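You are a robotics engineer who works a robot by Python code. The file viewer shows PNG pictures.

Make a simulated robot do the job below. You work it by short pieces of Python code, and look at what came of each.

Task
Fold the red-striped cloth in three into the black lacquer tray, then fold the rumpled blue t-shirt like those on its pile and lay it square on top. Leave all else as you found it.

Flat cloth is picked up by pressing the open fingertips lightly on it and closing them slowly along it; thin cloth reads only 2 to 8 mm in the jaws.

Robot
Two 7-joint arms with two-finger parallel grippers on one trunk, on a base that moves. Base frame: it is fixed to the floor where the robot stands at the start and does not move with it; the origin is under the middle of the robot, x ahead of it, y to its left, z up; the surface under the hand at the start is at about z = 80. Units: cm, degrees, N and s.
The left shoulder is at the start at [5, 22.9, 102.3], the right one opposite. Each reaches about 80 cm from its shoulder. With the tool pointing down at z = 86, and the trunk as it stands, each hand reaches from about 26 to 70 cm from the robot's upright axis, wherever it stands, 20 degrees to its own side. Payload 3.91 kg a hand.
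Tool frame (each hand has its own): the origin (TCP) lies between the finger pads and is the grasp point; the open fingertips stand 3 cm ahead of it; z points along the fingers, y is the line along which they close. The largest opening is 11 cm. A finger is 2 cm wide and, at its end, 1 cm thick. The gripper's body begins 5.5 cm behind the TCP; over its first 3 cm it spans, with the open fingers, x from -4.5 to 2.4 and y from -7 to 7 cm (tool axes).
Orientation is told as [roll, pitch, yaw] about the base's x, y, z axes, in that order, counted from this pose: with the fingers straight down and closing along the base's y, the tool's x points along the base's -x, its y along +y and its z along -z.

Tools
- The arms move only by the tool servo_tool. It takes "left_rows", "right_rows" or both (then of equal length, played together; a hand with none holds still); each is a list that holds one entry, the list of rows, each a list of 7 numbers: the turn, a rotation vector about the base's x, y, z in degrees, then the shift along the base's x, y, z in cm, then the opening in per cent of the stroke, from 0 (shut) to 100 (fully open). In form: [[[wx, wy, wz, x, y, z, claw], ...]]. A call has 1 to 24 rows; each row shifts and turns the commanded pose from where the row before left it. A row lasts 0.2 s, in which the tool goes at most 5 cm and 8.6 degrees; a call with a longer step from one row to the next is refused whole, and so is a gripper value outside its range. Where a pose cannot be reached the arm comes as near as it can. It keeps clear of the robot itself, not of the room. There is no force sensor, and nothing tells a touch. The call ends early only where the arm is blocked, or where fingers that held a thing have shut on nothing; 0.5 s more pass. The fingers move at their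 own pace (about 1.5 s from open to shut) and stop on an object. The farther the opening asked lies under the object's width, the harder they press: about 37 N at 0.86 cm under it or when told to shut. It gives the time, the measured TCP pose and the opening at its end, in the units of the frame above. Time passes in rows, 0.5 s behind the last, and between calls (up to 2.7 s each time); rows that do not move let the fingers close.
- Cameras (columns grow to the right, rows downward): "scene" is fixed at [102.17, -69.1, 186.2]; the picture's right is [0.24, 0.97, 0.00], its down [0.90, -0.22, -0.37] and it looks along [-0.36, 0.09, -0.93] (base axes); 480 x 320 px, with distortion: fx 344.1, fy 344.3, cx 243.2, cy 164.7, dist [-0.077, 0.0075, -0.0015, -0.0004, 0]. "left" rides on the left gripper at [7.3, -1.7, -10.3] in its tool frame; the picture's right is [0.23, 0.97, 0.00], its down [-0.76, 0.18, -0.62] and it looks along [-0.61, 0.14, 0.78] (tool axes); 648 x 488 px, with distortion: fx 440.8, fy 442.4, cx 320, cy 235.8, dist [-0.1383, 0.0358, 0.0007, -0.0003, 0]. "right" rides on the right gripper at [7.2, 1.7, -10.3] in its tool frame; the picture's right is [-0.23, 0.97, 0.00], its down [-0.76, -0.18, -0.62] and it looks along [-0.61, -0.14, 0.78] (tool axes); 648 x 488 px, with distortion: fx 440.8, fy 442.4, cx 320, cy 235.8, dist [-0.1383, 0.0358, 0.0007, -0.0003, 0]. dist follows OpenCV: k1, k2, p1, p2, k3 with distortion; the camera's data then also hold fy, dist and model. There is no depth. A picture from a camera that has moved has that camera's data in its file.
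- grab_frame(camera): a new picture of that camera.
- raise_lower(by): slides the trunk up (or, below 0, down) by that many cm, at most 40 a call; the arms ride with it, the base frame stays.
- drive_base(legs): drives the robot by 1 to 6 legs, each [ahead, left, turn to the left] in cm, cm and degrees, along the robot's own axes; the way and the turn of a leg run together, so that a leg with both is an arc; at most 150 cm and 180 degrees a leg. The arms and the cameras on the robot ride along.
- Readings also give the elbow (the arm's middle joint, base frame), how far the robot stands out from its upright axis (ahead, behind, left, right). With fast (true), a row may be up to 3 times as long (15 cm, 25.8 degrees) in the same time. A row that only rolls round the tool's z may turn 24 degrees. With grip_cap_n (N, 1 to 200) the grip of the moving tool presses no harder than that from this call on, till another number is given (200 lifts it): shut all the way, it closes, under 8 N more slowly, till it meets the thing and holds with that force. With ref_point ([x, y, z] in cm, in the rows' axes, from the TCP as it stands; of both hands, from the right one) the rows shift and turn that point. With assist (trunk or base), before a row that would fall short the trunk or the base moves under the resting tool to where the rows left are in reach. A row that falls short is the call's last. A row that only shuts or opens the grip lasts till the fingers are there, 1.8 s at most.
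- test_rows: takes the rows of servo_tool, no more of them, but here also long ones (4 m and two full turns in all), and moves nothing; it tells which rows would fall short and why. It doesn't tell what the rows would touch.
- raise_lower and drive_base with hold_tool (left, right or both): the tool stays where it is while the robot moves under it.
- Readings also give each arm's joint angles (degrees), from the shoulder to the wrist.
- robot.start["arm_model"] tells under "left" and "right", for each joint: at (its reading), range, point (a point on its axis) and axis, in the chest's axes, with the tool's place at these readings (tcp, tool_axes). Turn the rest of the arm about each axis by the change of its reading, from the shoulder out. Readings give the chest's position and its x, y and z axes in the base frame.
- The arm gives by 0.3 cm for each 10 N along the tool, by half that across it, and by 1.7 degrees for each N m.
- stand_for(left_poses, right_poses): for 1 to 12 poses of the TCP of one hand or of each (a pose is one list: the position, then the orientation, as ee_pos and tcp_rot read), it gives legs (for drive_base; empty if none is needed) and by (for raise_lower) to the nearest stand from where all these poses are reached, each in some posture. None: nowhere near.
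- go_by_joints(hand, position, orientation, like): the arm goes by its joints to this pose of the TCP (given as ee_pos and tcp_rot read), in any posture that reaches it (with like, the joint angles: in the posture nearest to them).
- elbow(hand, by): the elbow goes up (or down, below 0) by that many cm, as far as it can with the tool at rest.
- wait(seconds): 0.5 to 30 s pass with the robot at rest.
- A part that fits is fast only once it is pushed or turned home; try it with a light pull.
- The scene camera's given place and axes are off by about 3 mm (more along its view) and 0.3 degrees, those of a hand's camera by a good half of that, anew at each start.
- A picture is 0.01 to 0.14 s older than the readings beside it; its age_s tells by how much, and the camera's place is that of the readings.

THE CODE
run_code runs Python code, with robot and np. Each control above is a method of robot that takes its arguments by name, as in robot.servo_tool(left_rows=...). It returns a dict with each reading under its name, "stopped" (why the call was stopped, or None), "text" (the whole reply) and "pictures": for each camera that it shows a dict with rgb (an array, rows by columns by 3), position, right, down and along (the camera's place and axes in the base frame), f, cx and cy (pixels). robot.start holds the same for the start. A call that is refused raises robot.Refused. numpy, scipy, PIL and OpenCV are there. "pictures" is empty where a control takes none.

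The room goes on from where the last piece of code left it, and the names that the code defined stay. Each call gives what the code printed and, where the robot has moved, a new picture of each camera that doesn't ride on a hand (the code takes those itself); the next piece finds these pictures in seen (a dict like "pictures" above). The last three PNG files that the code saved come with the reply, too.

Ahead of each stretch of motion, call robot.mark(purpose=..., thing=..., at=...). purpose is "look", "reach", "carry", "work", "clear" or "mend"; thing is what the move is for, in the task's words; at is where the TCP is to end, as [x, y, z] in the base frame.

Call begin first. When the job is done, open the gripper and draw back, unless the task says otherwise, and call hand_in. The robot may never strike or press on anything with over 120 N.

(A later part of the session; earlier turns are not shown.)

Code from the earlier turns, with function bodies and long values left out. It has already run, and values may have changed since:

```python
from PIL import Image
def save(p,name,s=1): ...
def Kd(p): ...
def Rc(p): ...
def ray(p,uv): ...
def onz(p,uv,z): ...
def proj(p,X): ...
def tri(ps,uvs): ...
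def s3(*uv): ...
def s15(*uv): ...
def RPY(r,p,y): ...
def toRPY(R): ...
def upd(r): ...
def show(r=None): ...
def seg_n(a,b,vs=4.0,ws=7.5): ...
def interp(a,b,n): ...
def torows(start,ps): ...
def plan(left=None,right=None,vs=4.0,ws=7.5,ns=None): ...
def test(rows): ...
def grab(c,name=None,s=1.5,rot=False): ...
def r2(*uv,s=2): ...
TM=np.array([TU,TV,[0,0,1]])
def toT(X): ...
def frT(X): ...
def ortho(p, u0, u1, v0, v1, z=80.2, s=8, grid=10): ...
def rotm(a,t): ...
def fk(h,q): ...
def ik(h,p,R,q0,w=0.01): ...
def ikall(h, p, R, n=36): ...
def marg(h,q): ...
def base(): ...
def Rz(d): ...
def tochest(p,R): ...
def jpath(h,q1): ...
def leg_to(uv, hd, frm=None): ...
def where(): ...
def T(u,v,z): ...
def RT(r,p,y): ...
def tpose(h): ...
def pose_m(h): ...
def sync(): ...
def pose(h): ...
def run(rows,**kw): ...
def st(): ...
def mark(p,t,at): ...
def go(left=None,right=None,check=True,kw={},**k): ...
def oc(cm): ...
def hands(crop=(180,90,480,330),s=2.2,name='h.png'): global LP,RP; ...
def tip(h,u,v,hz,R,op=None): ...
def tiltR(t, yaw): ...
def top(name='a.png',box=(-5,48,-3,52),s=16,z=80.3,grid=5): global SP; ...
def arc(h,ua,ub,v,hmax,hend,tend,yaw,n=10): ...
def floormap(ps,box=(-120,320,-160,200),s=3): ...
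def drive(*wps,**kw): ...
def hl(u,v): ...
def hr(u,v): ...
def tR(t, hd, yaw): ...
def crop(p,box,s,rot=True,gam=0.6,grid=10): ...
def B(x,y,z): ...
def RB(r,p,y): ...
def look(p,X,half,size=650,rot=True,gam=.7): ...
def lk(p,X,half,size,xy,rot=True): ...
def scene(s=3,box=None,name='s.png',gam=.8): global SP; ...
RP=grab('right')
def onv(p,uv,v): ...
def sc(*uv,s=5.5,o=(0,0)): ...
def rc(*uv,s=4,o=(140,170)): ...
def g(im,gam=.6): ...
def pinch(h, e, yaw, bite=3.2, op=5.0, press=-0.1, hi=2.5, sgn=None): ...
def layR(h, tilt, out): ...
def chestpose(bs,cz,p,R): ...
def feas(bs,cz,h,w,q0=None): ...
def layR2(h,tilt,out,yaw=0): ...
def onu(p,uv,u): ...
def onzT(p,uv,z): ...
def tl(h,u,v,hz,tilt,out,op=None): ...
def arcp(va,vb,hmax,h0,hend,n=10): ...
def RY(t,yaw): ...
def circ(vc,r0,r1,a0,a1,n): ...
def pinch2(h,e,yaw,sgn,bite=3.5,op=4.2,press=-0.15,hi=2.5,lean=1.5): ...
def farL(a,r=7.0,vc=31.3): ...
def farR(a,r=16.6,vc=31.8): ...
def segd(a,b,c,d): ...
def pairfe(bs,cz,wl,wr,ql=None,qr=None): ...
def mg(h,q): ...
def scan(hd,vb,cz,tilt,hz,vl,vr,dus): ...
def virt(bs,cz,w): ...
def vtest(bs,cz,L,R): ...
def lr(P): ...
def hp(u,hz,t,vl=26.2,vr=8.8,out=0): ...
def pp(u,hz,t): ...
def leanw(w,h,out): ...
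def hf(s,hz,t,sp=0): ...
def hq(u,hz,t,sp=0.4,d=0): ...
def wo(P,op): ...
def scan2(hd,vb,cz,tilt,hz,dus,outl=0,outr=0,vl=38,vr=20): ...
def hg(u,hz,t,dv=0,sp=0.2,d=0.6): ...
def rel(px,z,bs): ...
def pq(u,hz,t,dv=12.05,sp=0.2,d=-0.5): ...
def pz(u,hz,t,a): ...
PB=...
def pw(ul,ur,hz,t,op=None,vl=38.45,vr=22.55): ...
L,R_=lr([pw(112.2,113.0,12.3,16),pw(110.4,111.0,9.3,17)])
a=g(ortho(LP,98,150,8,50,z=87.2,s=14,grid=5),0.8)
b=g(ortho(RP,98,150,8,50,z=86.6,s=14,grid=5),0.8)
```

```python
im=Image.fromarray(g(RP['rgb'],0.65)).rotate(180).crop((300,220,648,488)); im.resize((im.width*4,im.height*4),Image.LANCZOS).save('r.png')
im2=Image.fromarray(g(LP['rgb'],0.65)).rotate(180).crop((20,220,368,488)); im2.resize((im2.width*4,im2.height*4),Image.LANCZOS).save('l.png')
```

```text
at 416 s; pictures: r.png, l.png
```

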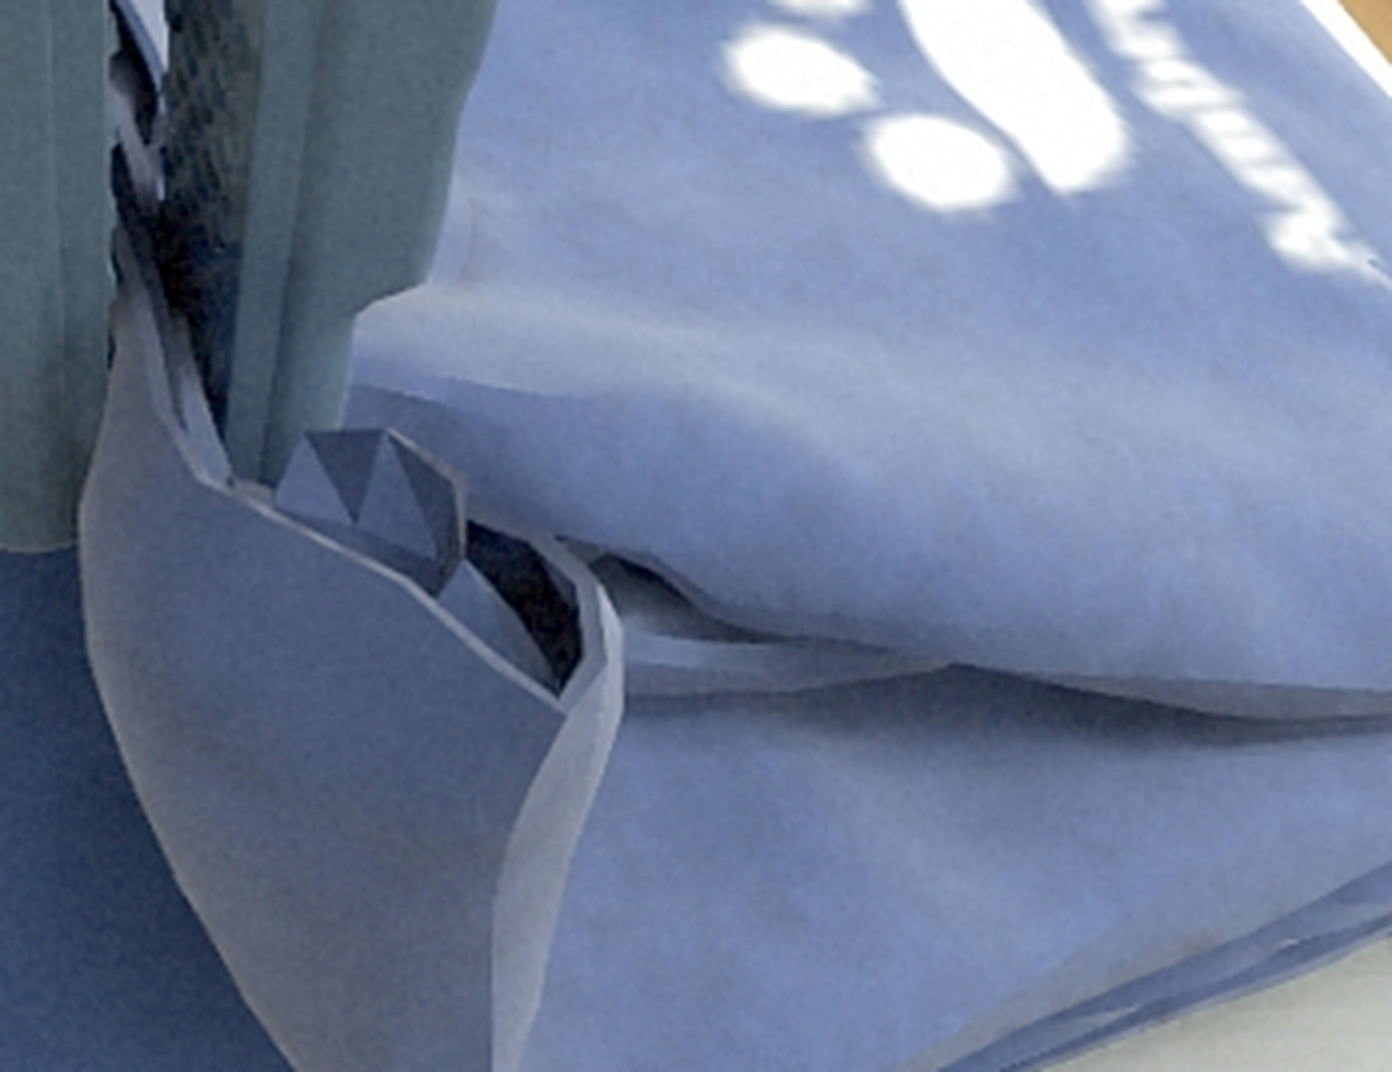

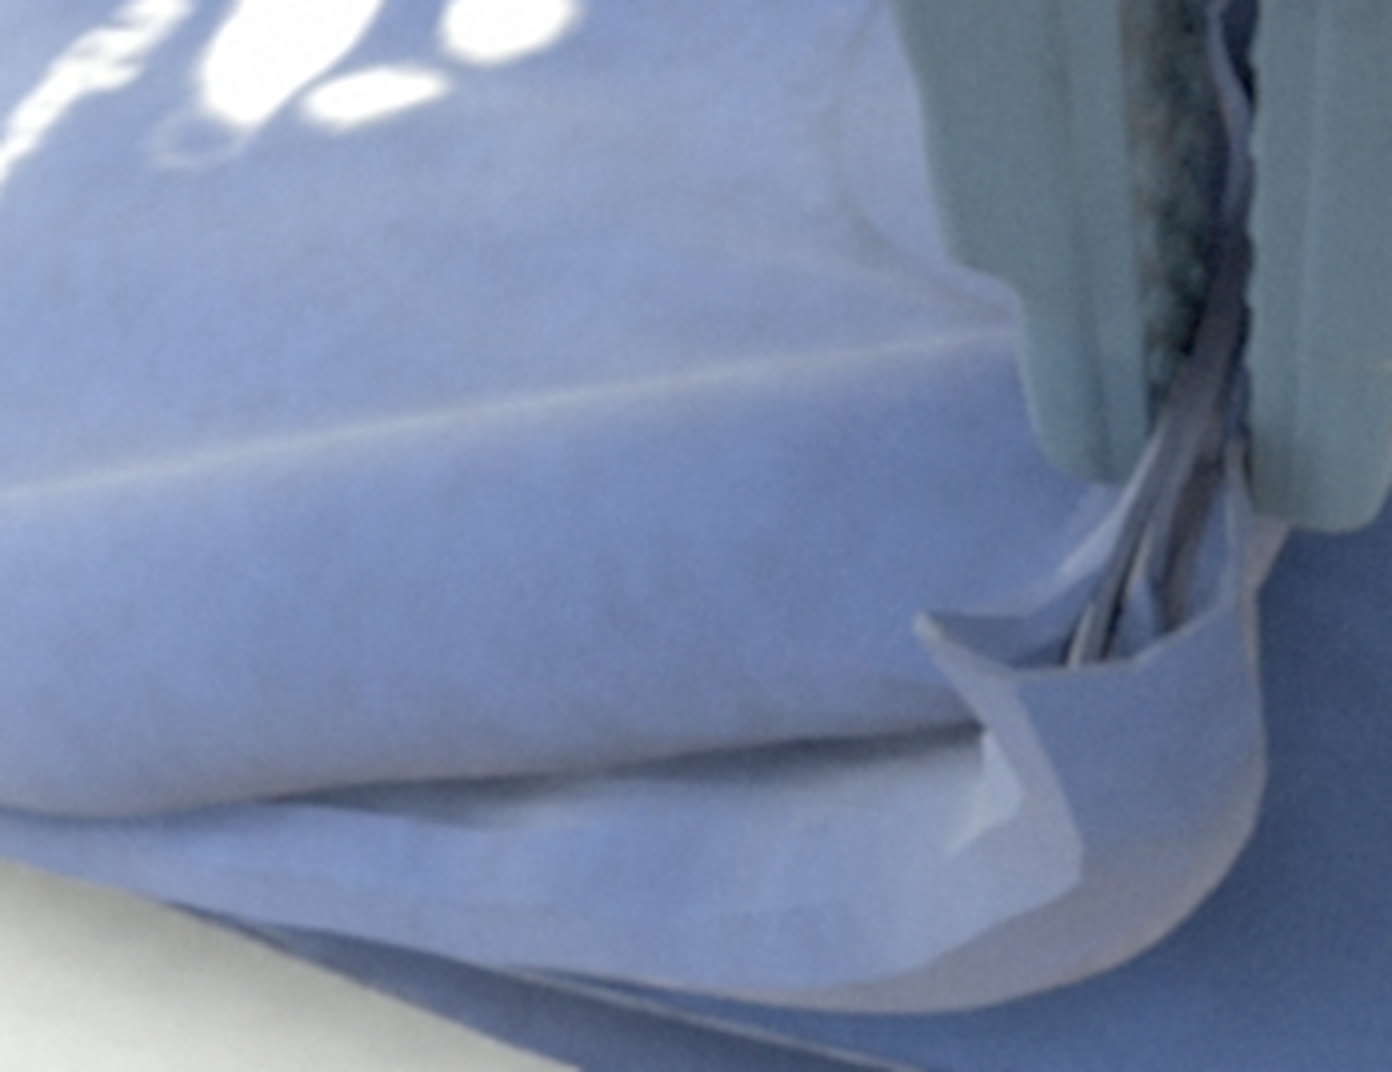

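```python
E=[pw(109.2,109.7,7.8,14,vl=38.6,vr=22.3),pw(108.7,109.2,6.2,12,vl=38.6,vr=22.2)]
S=[pw(108.0,108.5,6.2,10,oc(2.4),38.6,22.2),pw(103.2,103.7,5.6,-2,None,38.6,22.2),pw(102.5,103,11,-3,None,38.6,22.2)]
L,R_=lr(E+S); test(plan(left=L,right=R_,vs=1.3))
L,R_=lr(E)
go(left=L,right=R_,vs=1.2)
hands(None,1.1)
a=g(ortho(LP,98,150,8,50,z=86.8,s=14,grid=5),0.8); b=g(ortho(RP,98,150,8,50,z=86.2,s=14,grid=5),0.8)
Image.fromarray(np.hstack([a,b])).save('a.png')
```

```text
14 rows: every row is in reach
4 rows: every row is in reach
left T [108.08  38.59  89.82] [ 12.3   0.1 -90.1] open 0.67 cmd-meas [-0.    0.01 -0.09] q [  86.   37. -106.   72.   99.  -61. -122.]
right T [108.54  22.08  89.02] [-12.1  -0.3  89.9] open 0.75 cmd-meas [0.04 0.12 0.01] q [  82.  -20. -106.   58.   83.  -84.   55.]
t 420.5 base (array([102.94, -21.88]), np.float64(64.9)) chest z 120.12
at 421 s; pictures: scene, h.png, a.png
```

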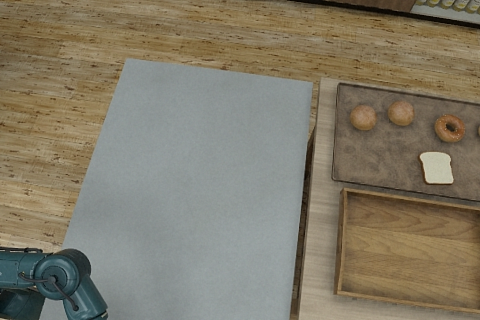

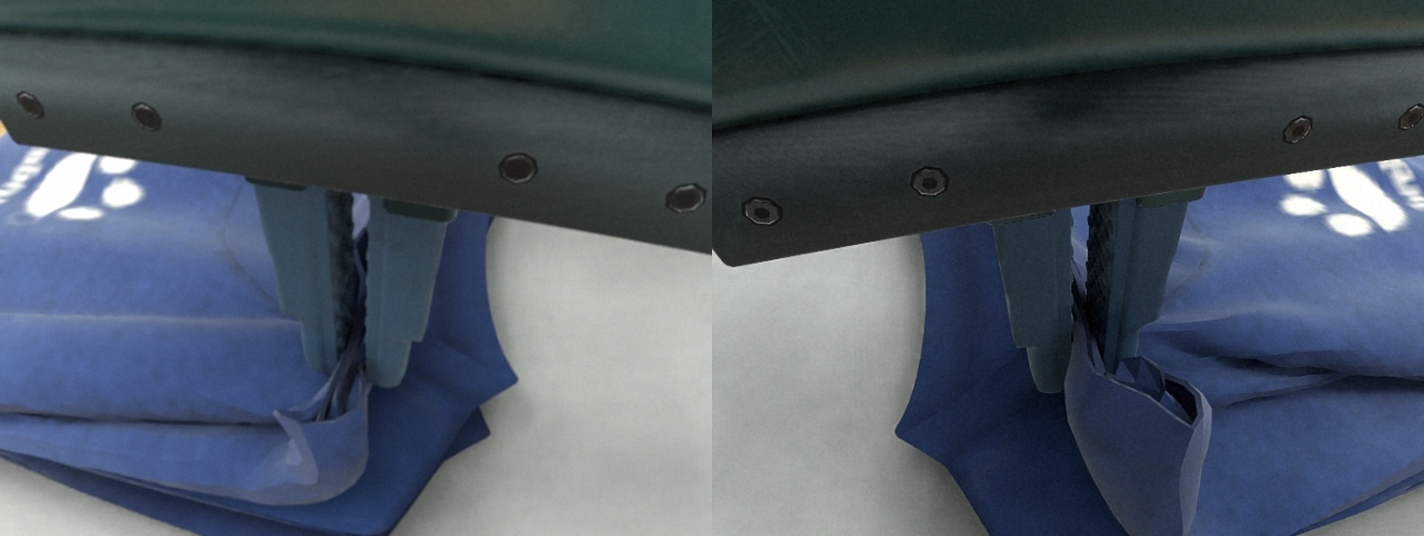

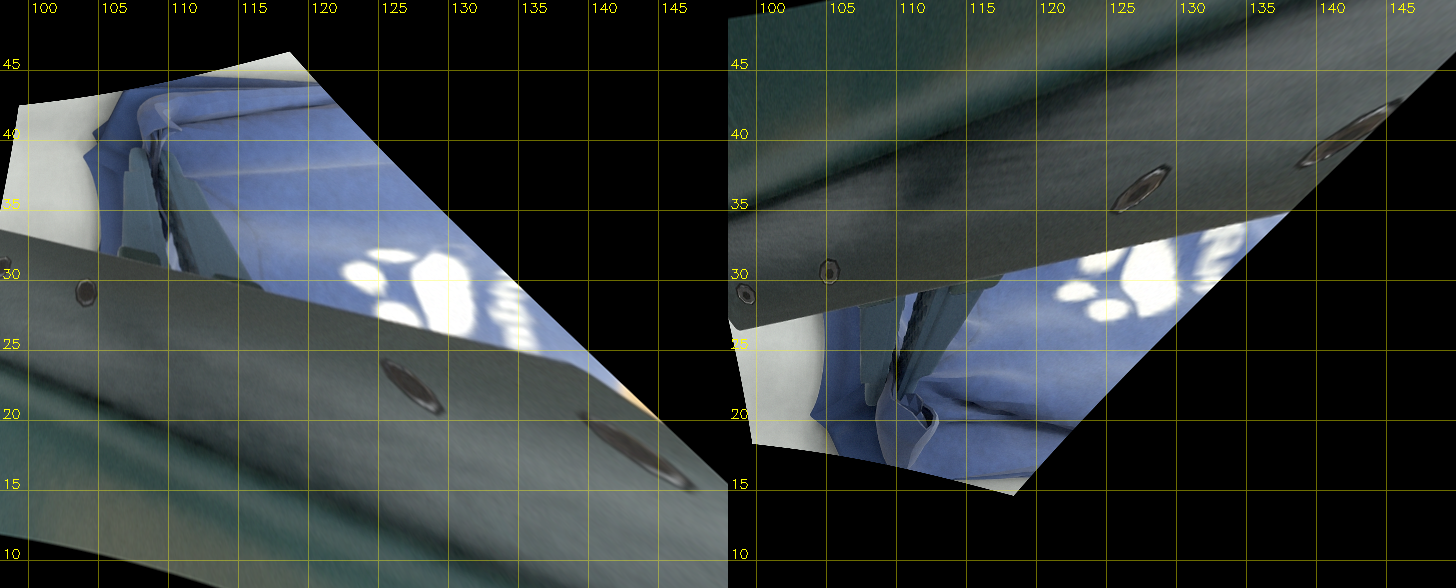

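```python
S=[pw(108.0,108.5,6.2,10,oc(2.4),38.6,22.2),pw(103.2,103.7,5.7,-2,None,38.6,22.2),pw(103,103.3,10,-2,None,38.6,22.0),(tl('left',112,39.5,26,4,0,oc(7)),tl('right',112,17,24,4,0,oc(7)))]
L,R_=lr(S)
mark('clear','blue t-shirt on its pile',R_[-1][0])
go(left=L,right=R_,vs=[1,1.1,2.5,4],ns=[3,0,0,0])
hands(None,1.1)
a=g(ortho(LP,98,150,8,50,z=86.3,s=15,grid=5),0.8); b=g(ortho(RP,98,150,8,50,z=85.7,s=15,grid=5),0.8)
Image.fromarray(np.hstack([a,b])).save('a.png')
```

```text
14 rows: every row is in reach
left T [111.73  39.48 109.69] [  4.    0.1 -89.9] open 7.05 cmd-meas [ 0.06  0.02 -0.1 ] q [ 105.   26. -102.   61.  106.  -88. -120.]
right T [111.73  16.95 106.91] [-4.1  0.  90.1] open 7.05 cmd-meas [ 0.06  0.05 -0.02] q [ 99.  -2. -89.  86.  97. -95.  63.]
t 424.0 base (array([102.93, -21.88]), np.float64(64.9)) chest z 120.17
at 424 s; pictures: scene, h.png, a.png
```

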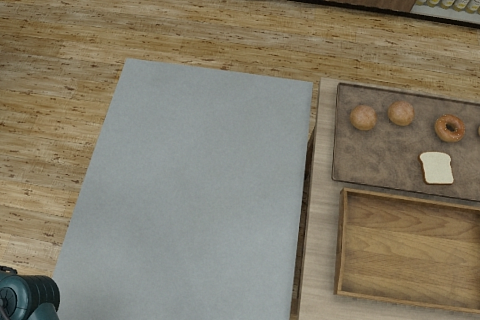

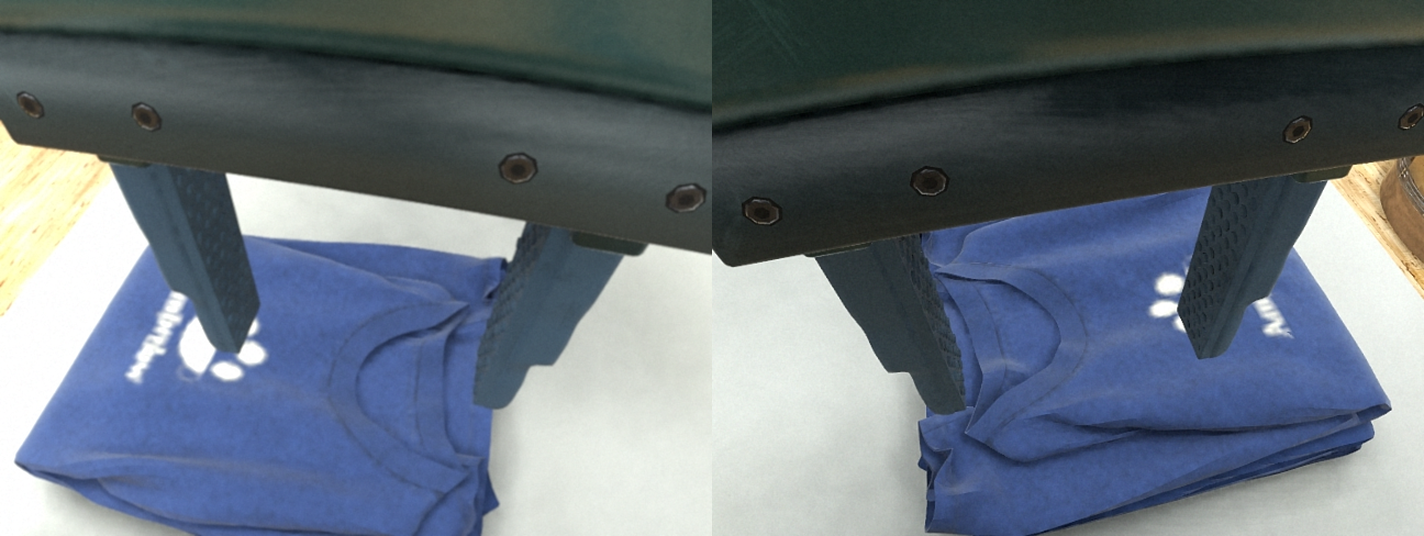

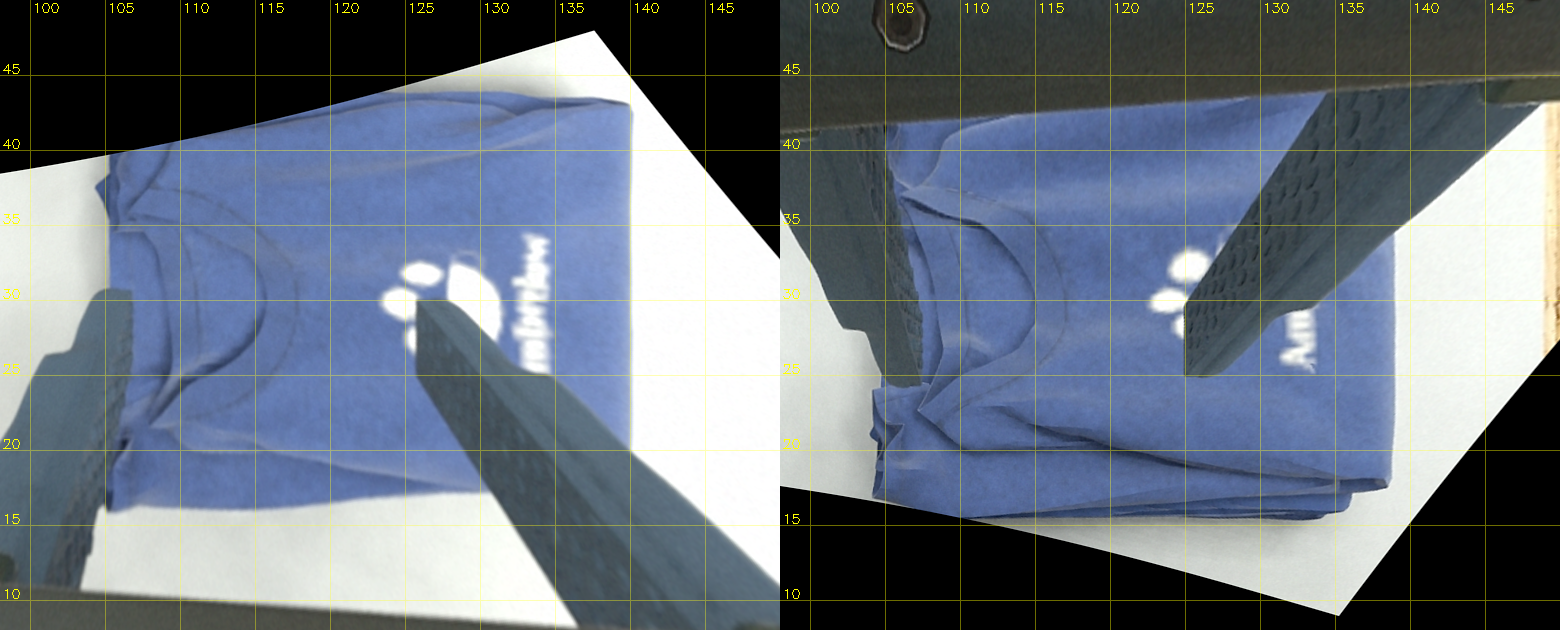

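```python
im=Image.fromarray(g(RP['rgb'],0.7)).rotate(180).crop((170,160,630,488)); im.resize((im.width*3,im.height*3),Image.LANCZOS).save('r.png')
im2=Image.fromarray(g(LP['rgb'],0.7)).rotate(180).crop((5,190,475,488)); im2.resize((im2.width*3,im2.height*3),Image.LANCZOS).save('l.png')
LP1,RP1=LP,RP
```

```text
at 424 s; pictures: r.png, l.png
```

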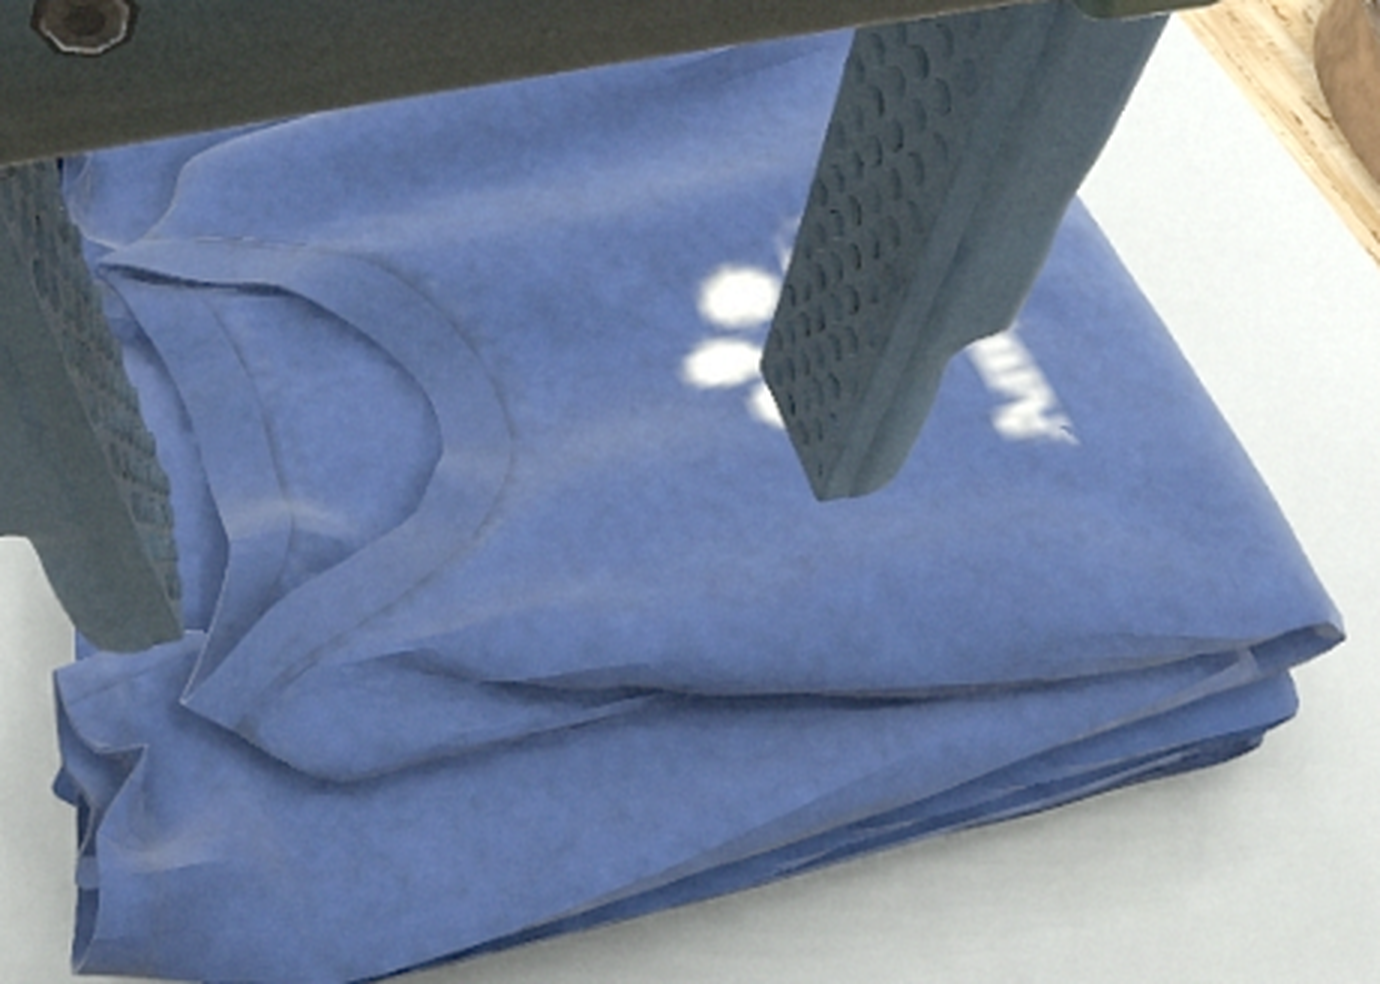

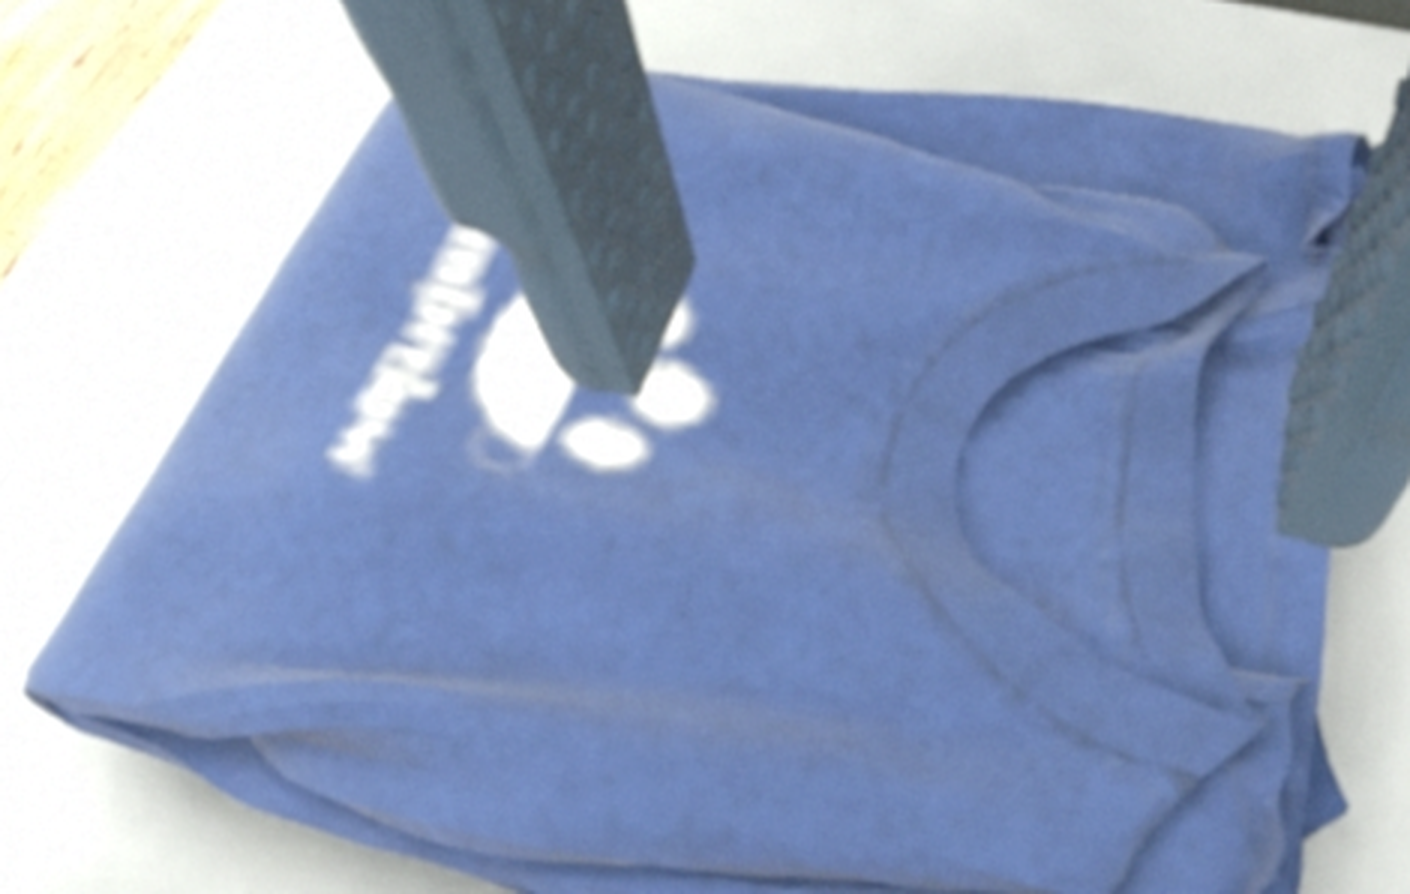

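```python
rp=lambda X,Y:(647.5-(170+X/3),487.5-(160+Y/3)); lp=lambda X,Y:(647.5-(5+X/3),487.5-(190+Y/3))
for n,(a,b) in {'near collar':((183,703),(1263,260)),'far collar':((100,265),(1268,712)),'neck':((441,445),(962,480)),'hem near':((85,965),(1358,138)),'near shoulder':((345,782),(1170,200)),'far dot':((738,295),(605,443)),'near flap corner':((55,668),(1375,290))}.items():
    X,e=tri([RP1,LP1],[rp(*a),lp(*b)]); print(n,np.round(toT(X),1),e)
for z in (84,85,86): print(z,'near fold corner',np.round(toT(onz(RP1,rp(1345,635),z)),1),'pile fold',np.round(toT(onz(RP1,rp(1297,700),z-2.5)),1),'far fold corner',np.round(toT(onz(LP1,lp(28,688),z+.6)),1))
```

```text
near collar [107.7  22.1  87. ] [0.38, 0.38]
far collar [106.4  35.8  87. ] [0.17, 0.17]
neck [115.6  29.7  84.1] [0.32, 0.32]
hem near [105.   16.7  87.1] [0.41, 0.41]
near shoulder [111.   19.8  86.3] [0.24, 0.24]
far dot [125.4  31.9  86.5] [0.53, 0.53]
near flap corner [104.6  23.2  87.7] [0.12, 0.12]
84 near fold corner [[140.1  18.   84. ]] pile fold [[139.4  17.2  81.5]] far fold corner [[141.4  42.8  84.6]]
85 near fold corner [[139.1  17.8  85. ]] pile fold [[138.6  17.   82.5]] far fold corner [[140.5  42.9  85.6]]
86 near fold corner [[138.2  17.5  86. ]] pile fold [[137.7  16.8  83.5]] far fold corner [[139.6  43.   86.6]]
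at 424 s; pictures: none, as the robot has not moved
```

```python
YL,YR=-116,136
mark('reach','shoulders of the blue t-shirt, to square them on the pile',tip('right',109.6,21.3,5.8,RT(0,0,YR))[0])
go(left=[tip('left',108.6,38.6,10.5,RT(0,0,YL),oc(3.8))],right=[tip('right',109.4,21.2,10.5,RT(0,0,YR),oc(3.8))],vs=3.5)
hands(None,1.1)
a=g(ortho(LP,98,124,26,48,z=86.8,s=30,grid=2),0.75); b=g(ortho(RP,98,124,12,34,z=86.3,s=30,grid=2),0.75)
Image.fromarray(np.hstack([a,b])).save('a.png')
```

```text
7 rows: every row is in reach
left T [108.6   38.65  94.17] [   0.    -0.1 -116.2] open 3.83 cmd-meas [ 0.   -0.05 -0.07] q [  91.   30. -106.   68.   97.  -76. -144.]
right T [109.42  21.14  93.4 ] [  0.1  -0.1 136.2] open 3.83 cmd-meas [-0.02  0.06  0.  ] q [ 84.  -9. -98.  72.  87. -82.   9.]
t 425.9 base (array([102.94, -21.88]), np.float64(64.9)) chest z 120.14
at 426 s; pictures: scene, h.png, a.png
```

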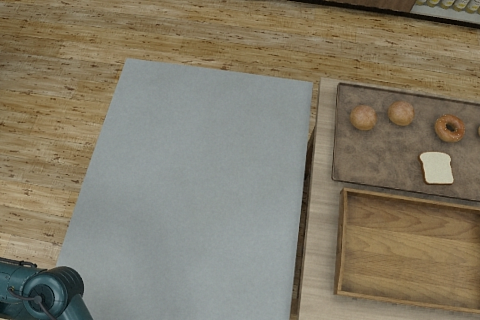

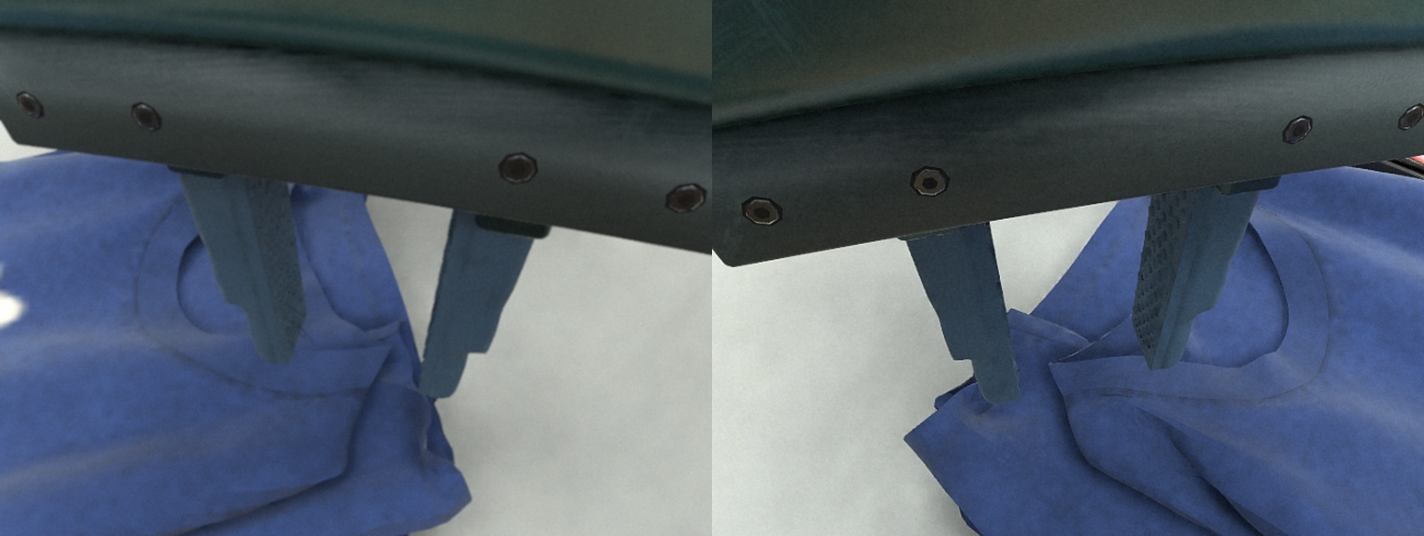

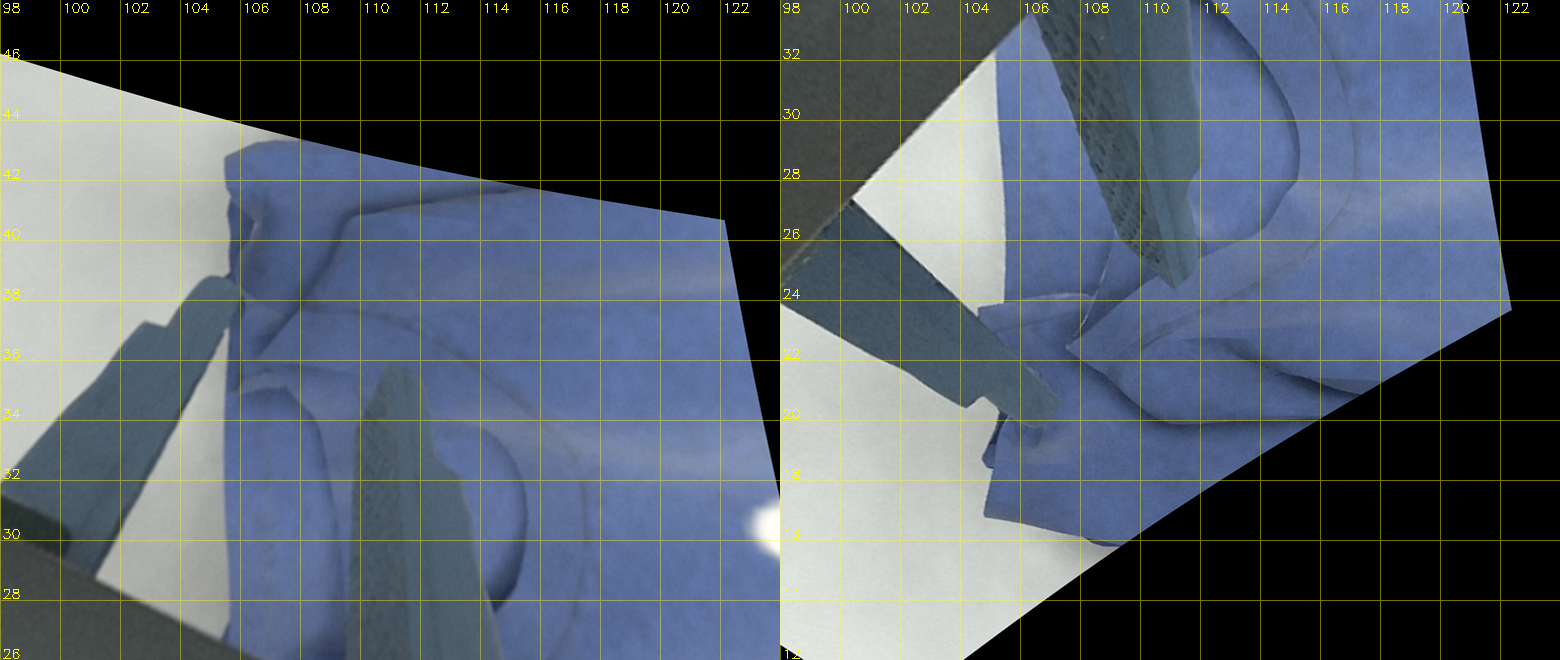

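```python
hl=lambda X,Y:(647.5-X/1.1,487.5-Y/1.1); hr=lambda X,Y:(647.5-(X-712)/1.1,487.5-Y/1.1)
for n,ps,uv in (('L far collar',[LP1,LP],[lp(1268,712),hl(391,346)]),('L seam at band',[LP1,LP],[lp(1200,780),hl(363,393)]),('L flap corner',[LP1,LP],[lp(1303,680),hl(401,322)]),
                ('R near collar',[RP1,RP],[rp(183,703),hr(1049,363)]),('R corner',[RP1,RP],[rp(345,782),hr(1108,474)]),('R hem corner',[RP1,RP],[rp(76,972),hr(904,438)]),('R flap corner',[RP1,RP],[rp(55,668),hr(1011,309)]),('R flap/collar crossing',[RP1,RP],[rp(203,632),hr(1089,343)])):
    X,e=tri(ps,uv); print(n,np.round(toT(X),1),e)
LP2,RP2=LP,RP
```

```text
L far collar [106.4  35.3  85.6] [0.02, 0.02]
L seam at band [108.   37.2  85.3] [0.13, 0.13]
L flap corner [105.7  34.4  86. ] [0.01, 0.01]
R near collar [107.2  22.8  85.4] [0.03, 0.03]
R corner [111.1  21.9  79.4] [0.08, 0.08]
R hem corner [104.1  17.   85. ] [0.03, 0.03]
R flap corner [104.1  24.2  85.5] [0.03, 0.03]
R flap/collar crossing [107.9  24.9  84.7] [0.04, 0.04]
at 426 s; pictures: none, as the robot has not moved
```

```python
l=pinch2('left',(108.6,38.7),-113,-1,bite=2.6,op=3.5,press=4.1,hi=7,lean=0.01)
r_=pinch2('right',(108.8,21.3),136,1,bite=2.6,op=3.5,press=4.3,hi=7,lean=0.01)
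print([np.round(toT(w[0]),2) for w in l],[np.round(toT(w[0]),2) for w in r_])
go(left=[l[0],l[2]],right=[r_[0],r_[2]],vs=[2,1.2])
hands((130,150,520,488),2)
```

```text
[array([109.38,  38.37,  90.6 ]), array([109.38,  38.37,  84.2 ]), array([109.38,  38.37,  87.7 ]), array([110.85,  37.74,  87.7 ])] [array([109.39,  21.91,  89.9 ]), array([109.39,  21.91,  83.5 ]), array([109.39,  21.91,  87.2 ]), array([110.5 ,  23.06,  87.2 ])]
5 rows: every row is in reach
left T [109.4   38.42  88.1 ] [   0.2    0.1 -113.1] open 3.51 cmd-meas [-0.02 -0.06 -0.4 ] q [  85.   27. -108.   63.   95.  -70. -142.]
right T [109.38  21.88  87.34] [ -0.2  -0.1 136.2] open 3.54 cmd-meas [ 0.01  0.03 -0.14] q [  78.  -11. -102.   64.   84.  -76.    6.]
t 427.4 base (array([102.94, -21.88]), np.float64(64.9)) chest z 120.17
at 427 s; pictures: scene, h.png
```

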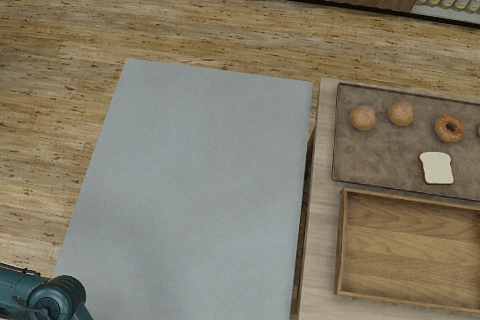

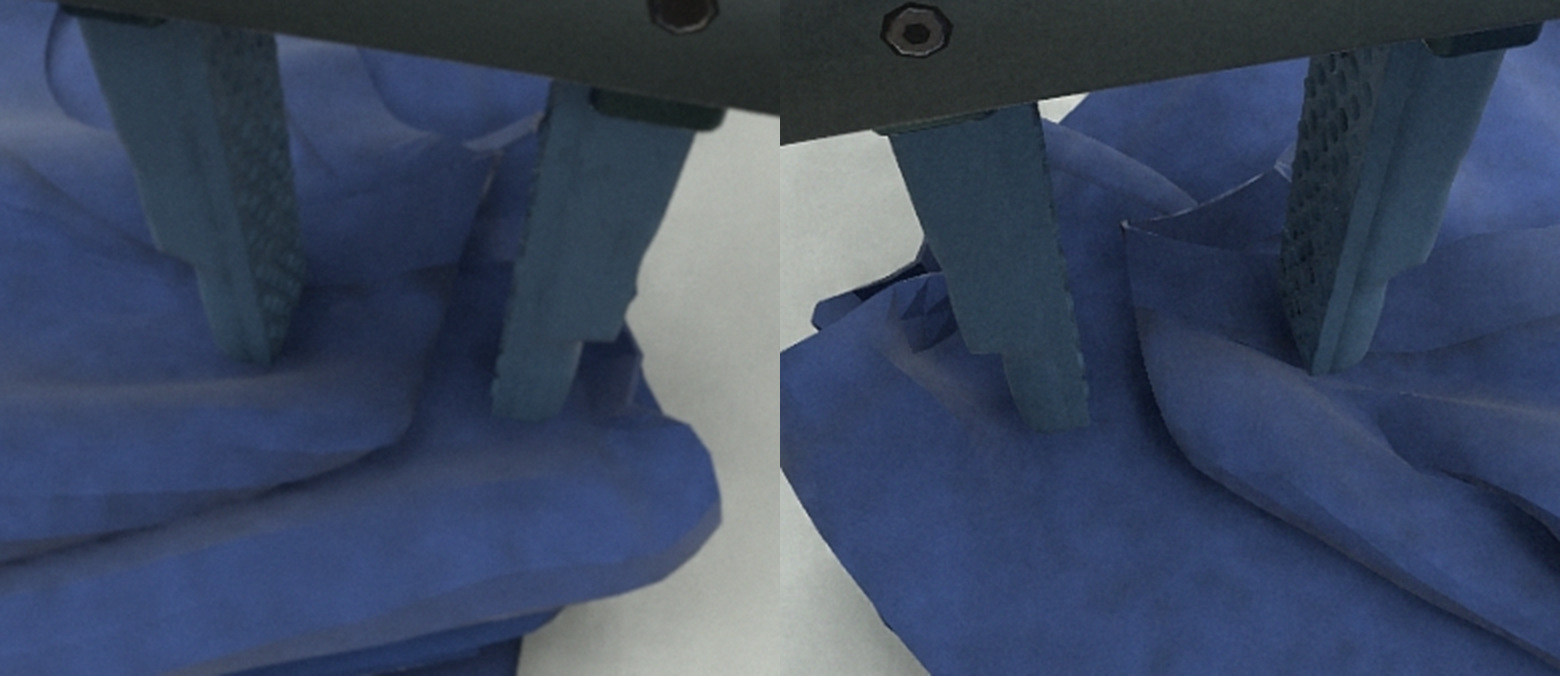

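```python
def mid(h,e,yaw,sgn,bite,w,hz,op):
    R=RT(0,0,yaw); n=(TM@R[:,1])[:2]*sgn; a=np.array(e)+n*(w/2-bite); return tip(h,*a,hz,R,op)
eL,eR=(108.6,38.7),(108.8,21.3)
go(left=[mid('left',eL,-113,-1,2.6,3.3,4.6,oc(3.3)),mid('left',eL,-113,-1,2.6,1.6,4.6,oc(1.6))],right=[mid('right',eR,136,1,2.6,3.3,4.6,oc(3.3)),mid('right',eR,136,1,2.6,1.6,4.6,oc(1.6))],ns=[1,4])
hands((130,150,520,488),2)
```

```text
5 rows: every row is in reach
left T [110.24  38.    88.3 ] [   0.1    0.  -113.1] open 1.51 cmd-meas [ 0.02 -0.01 -0.1 ] q [  85.   26. -107.   63.   95.  -70. -141.]
right T [110.03  22.51  87.5 ] [ -0.2  -0.1 136.3] open 1.54 cmd-meas [0.02 0.08 0.  ] q [  78.  -11. -102.   63.   84.  -76.    4.]
t 428.9 base (array([102.93, -21.88]), np.float64(64.9)) chest z 120.14
at 429 s; pictures: scene, h.png
```

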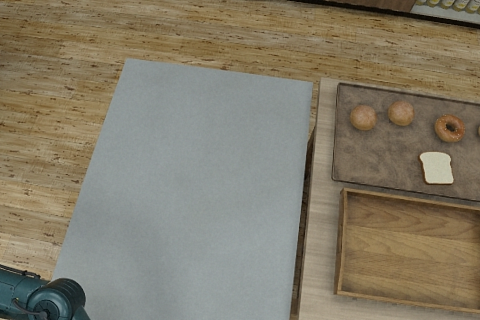

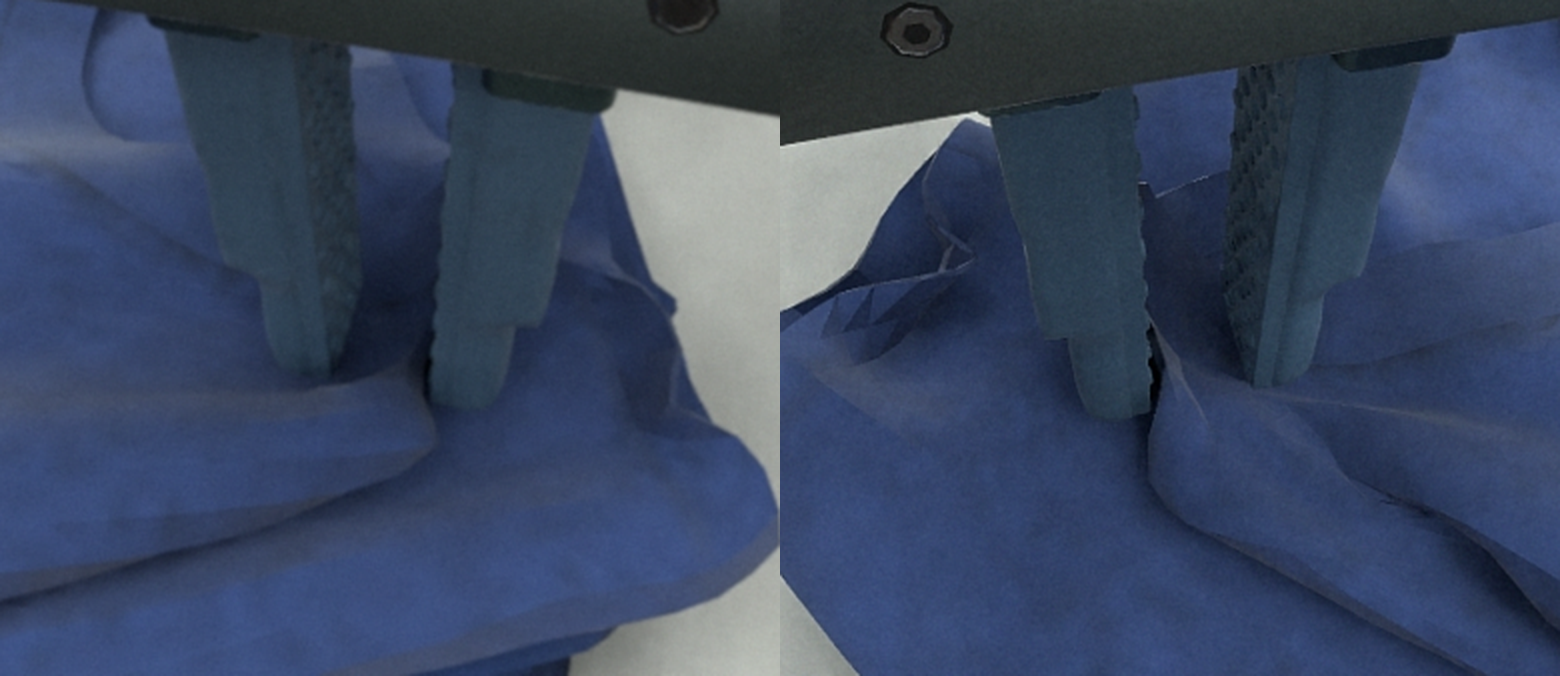

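```python
a,b=mid('left',eL,-113,-1,2.6,0.3,4.6,0),mid('right',eR,136,1,2.6,0.3,4.6,0)
go(left=[a],right=[b],ns=[3],check=False)
pL,pR=toT(a[0])[:2],toT(b[0])[:2]; print(pL,pR)
mark('work','draw the shoulders of the blue t-shirt level with the pile',tip('right',pR[0]-3.4,pR[1]-1.6,6,RT(0,0,136))[0])
go(left=[tip('left',*pL,6.8,RT(0,0,-113))],right=[tip('right',*pR,7.0,RT(0,0,136))],vs=1.2)
hands(None,1.1)
```

```text
left T [110.78  37.8   88.36] [   0.1    0.  -113.1] open 0.23 cmd-meas [ 0.08 -0.06 -0.16] q [  85.   25. -107.   63.   95.  -71. -140.]
right T [110.53  23.04  87.53] [ -0.2  -0.1 136.2] open 0.26 cmd-meas [-0.03  0.03 -0.03] q [  78.  -11. -101.   62.   84.  -76.    3.]
t 430.0 base (array([102.94, -21.88]), np.float64(64.9)) chest z 120.14
[110.86  37.74] [110.5   23.06]
2 rows: every row is in reach
left T [110.79  37.8   90.54] [   0.1    0.  -113.1] open 0.23 cmd-meas [ 0.06 -0.06 -0.14] q [  88.   26. -108.   65.   97.  -72. -140.]
right T [110.56  23.05  89.97] [ -0.2  -0.1 136.2] open 0.26 cmd-meas [-0.06  0.01 -0.07] q [  81.  -10. -100.   64.   85.  -79.    4.]
t 430.9 base (array([102.94, -21.88]), np.float64(64.9)) chest z 120.14
at 431 s; pictures: scene, h.png
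```

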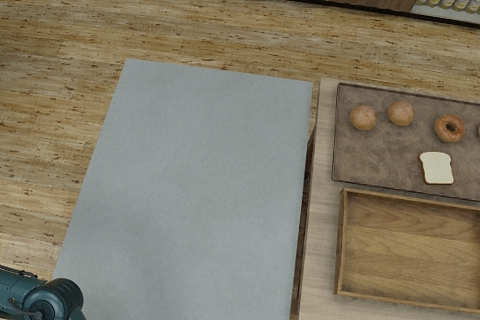

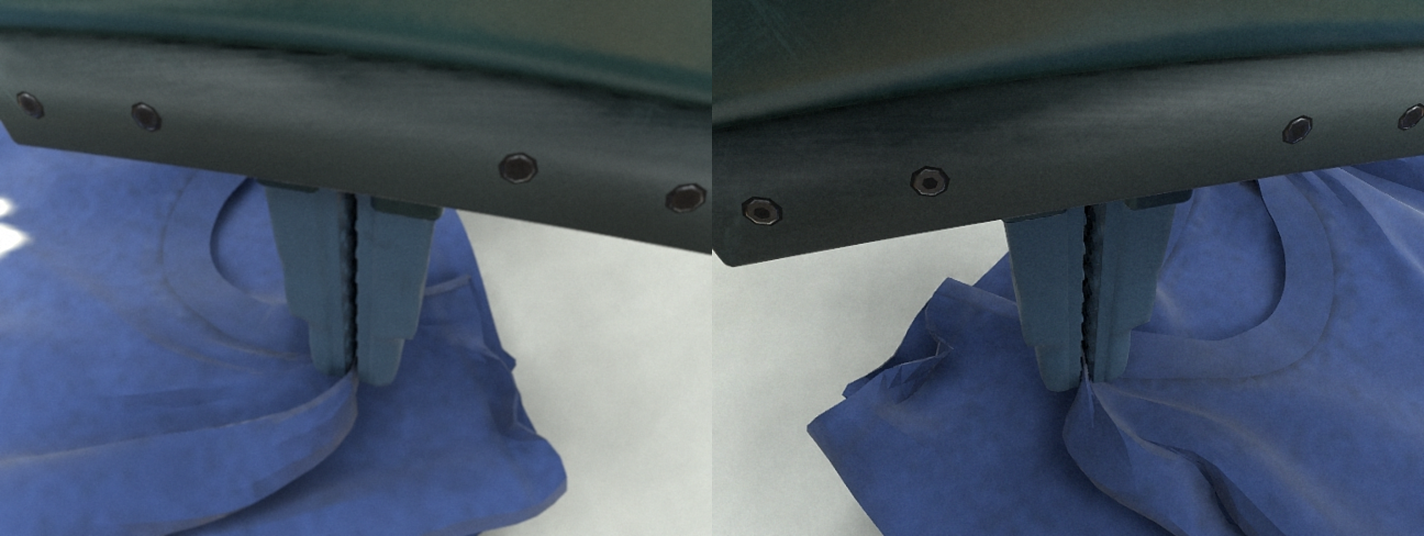

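```python
go(left=[tip('left',pL[0]-2.6,pL[1]+0.8,6.9,RT(0,0,-110))],right=[tip('right',pR[0]-3.4,pR[1]-2.0,7.1,RT(0,0,130))],vs=0.8)
hands(None,1.1)
a=g(ortho(LP,98,124,26,48,z=85.8,s=30,grid=2),0.75); b=g(ortho(RP,98,124,12,34,z=85.3,s=30,grid=2),0.75)
Image.fromarray(np.hstack([a,b])).save('a.png')
```

```text
5 rows: every row is in reach
left T [108.2   38.66  90.57] [   0.     0.2 -110. ] open 0.23 cmd-meas [ 0.05 -0.12 -0.07] q [  88.   30. -108.   67.   96.  -72. -138.]
right T [107.07  21.06  90.02] [ -0.   -0.1 130.1] open 0.26 cmd-meas [ 0.03 -0.   -0.02] q [  81.  -13. -101.   67.   85.  -78.   16.]
t 432.6 base (array([102.94, -21.88]), np.float64(64.9)) chest z 120.19
at 433 s; pictures: scene, h.png, a.png
```

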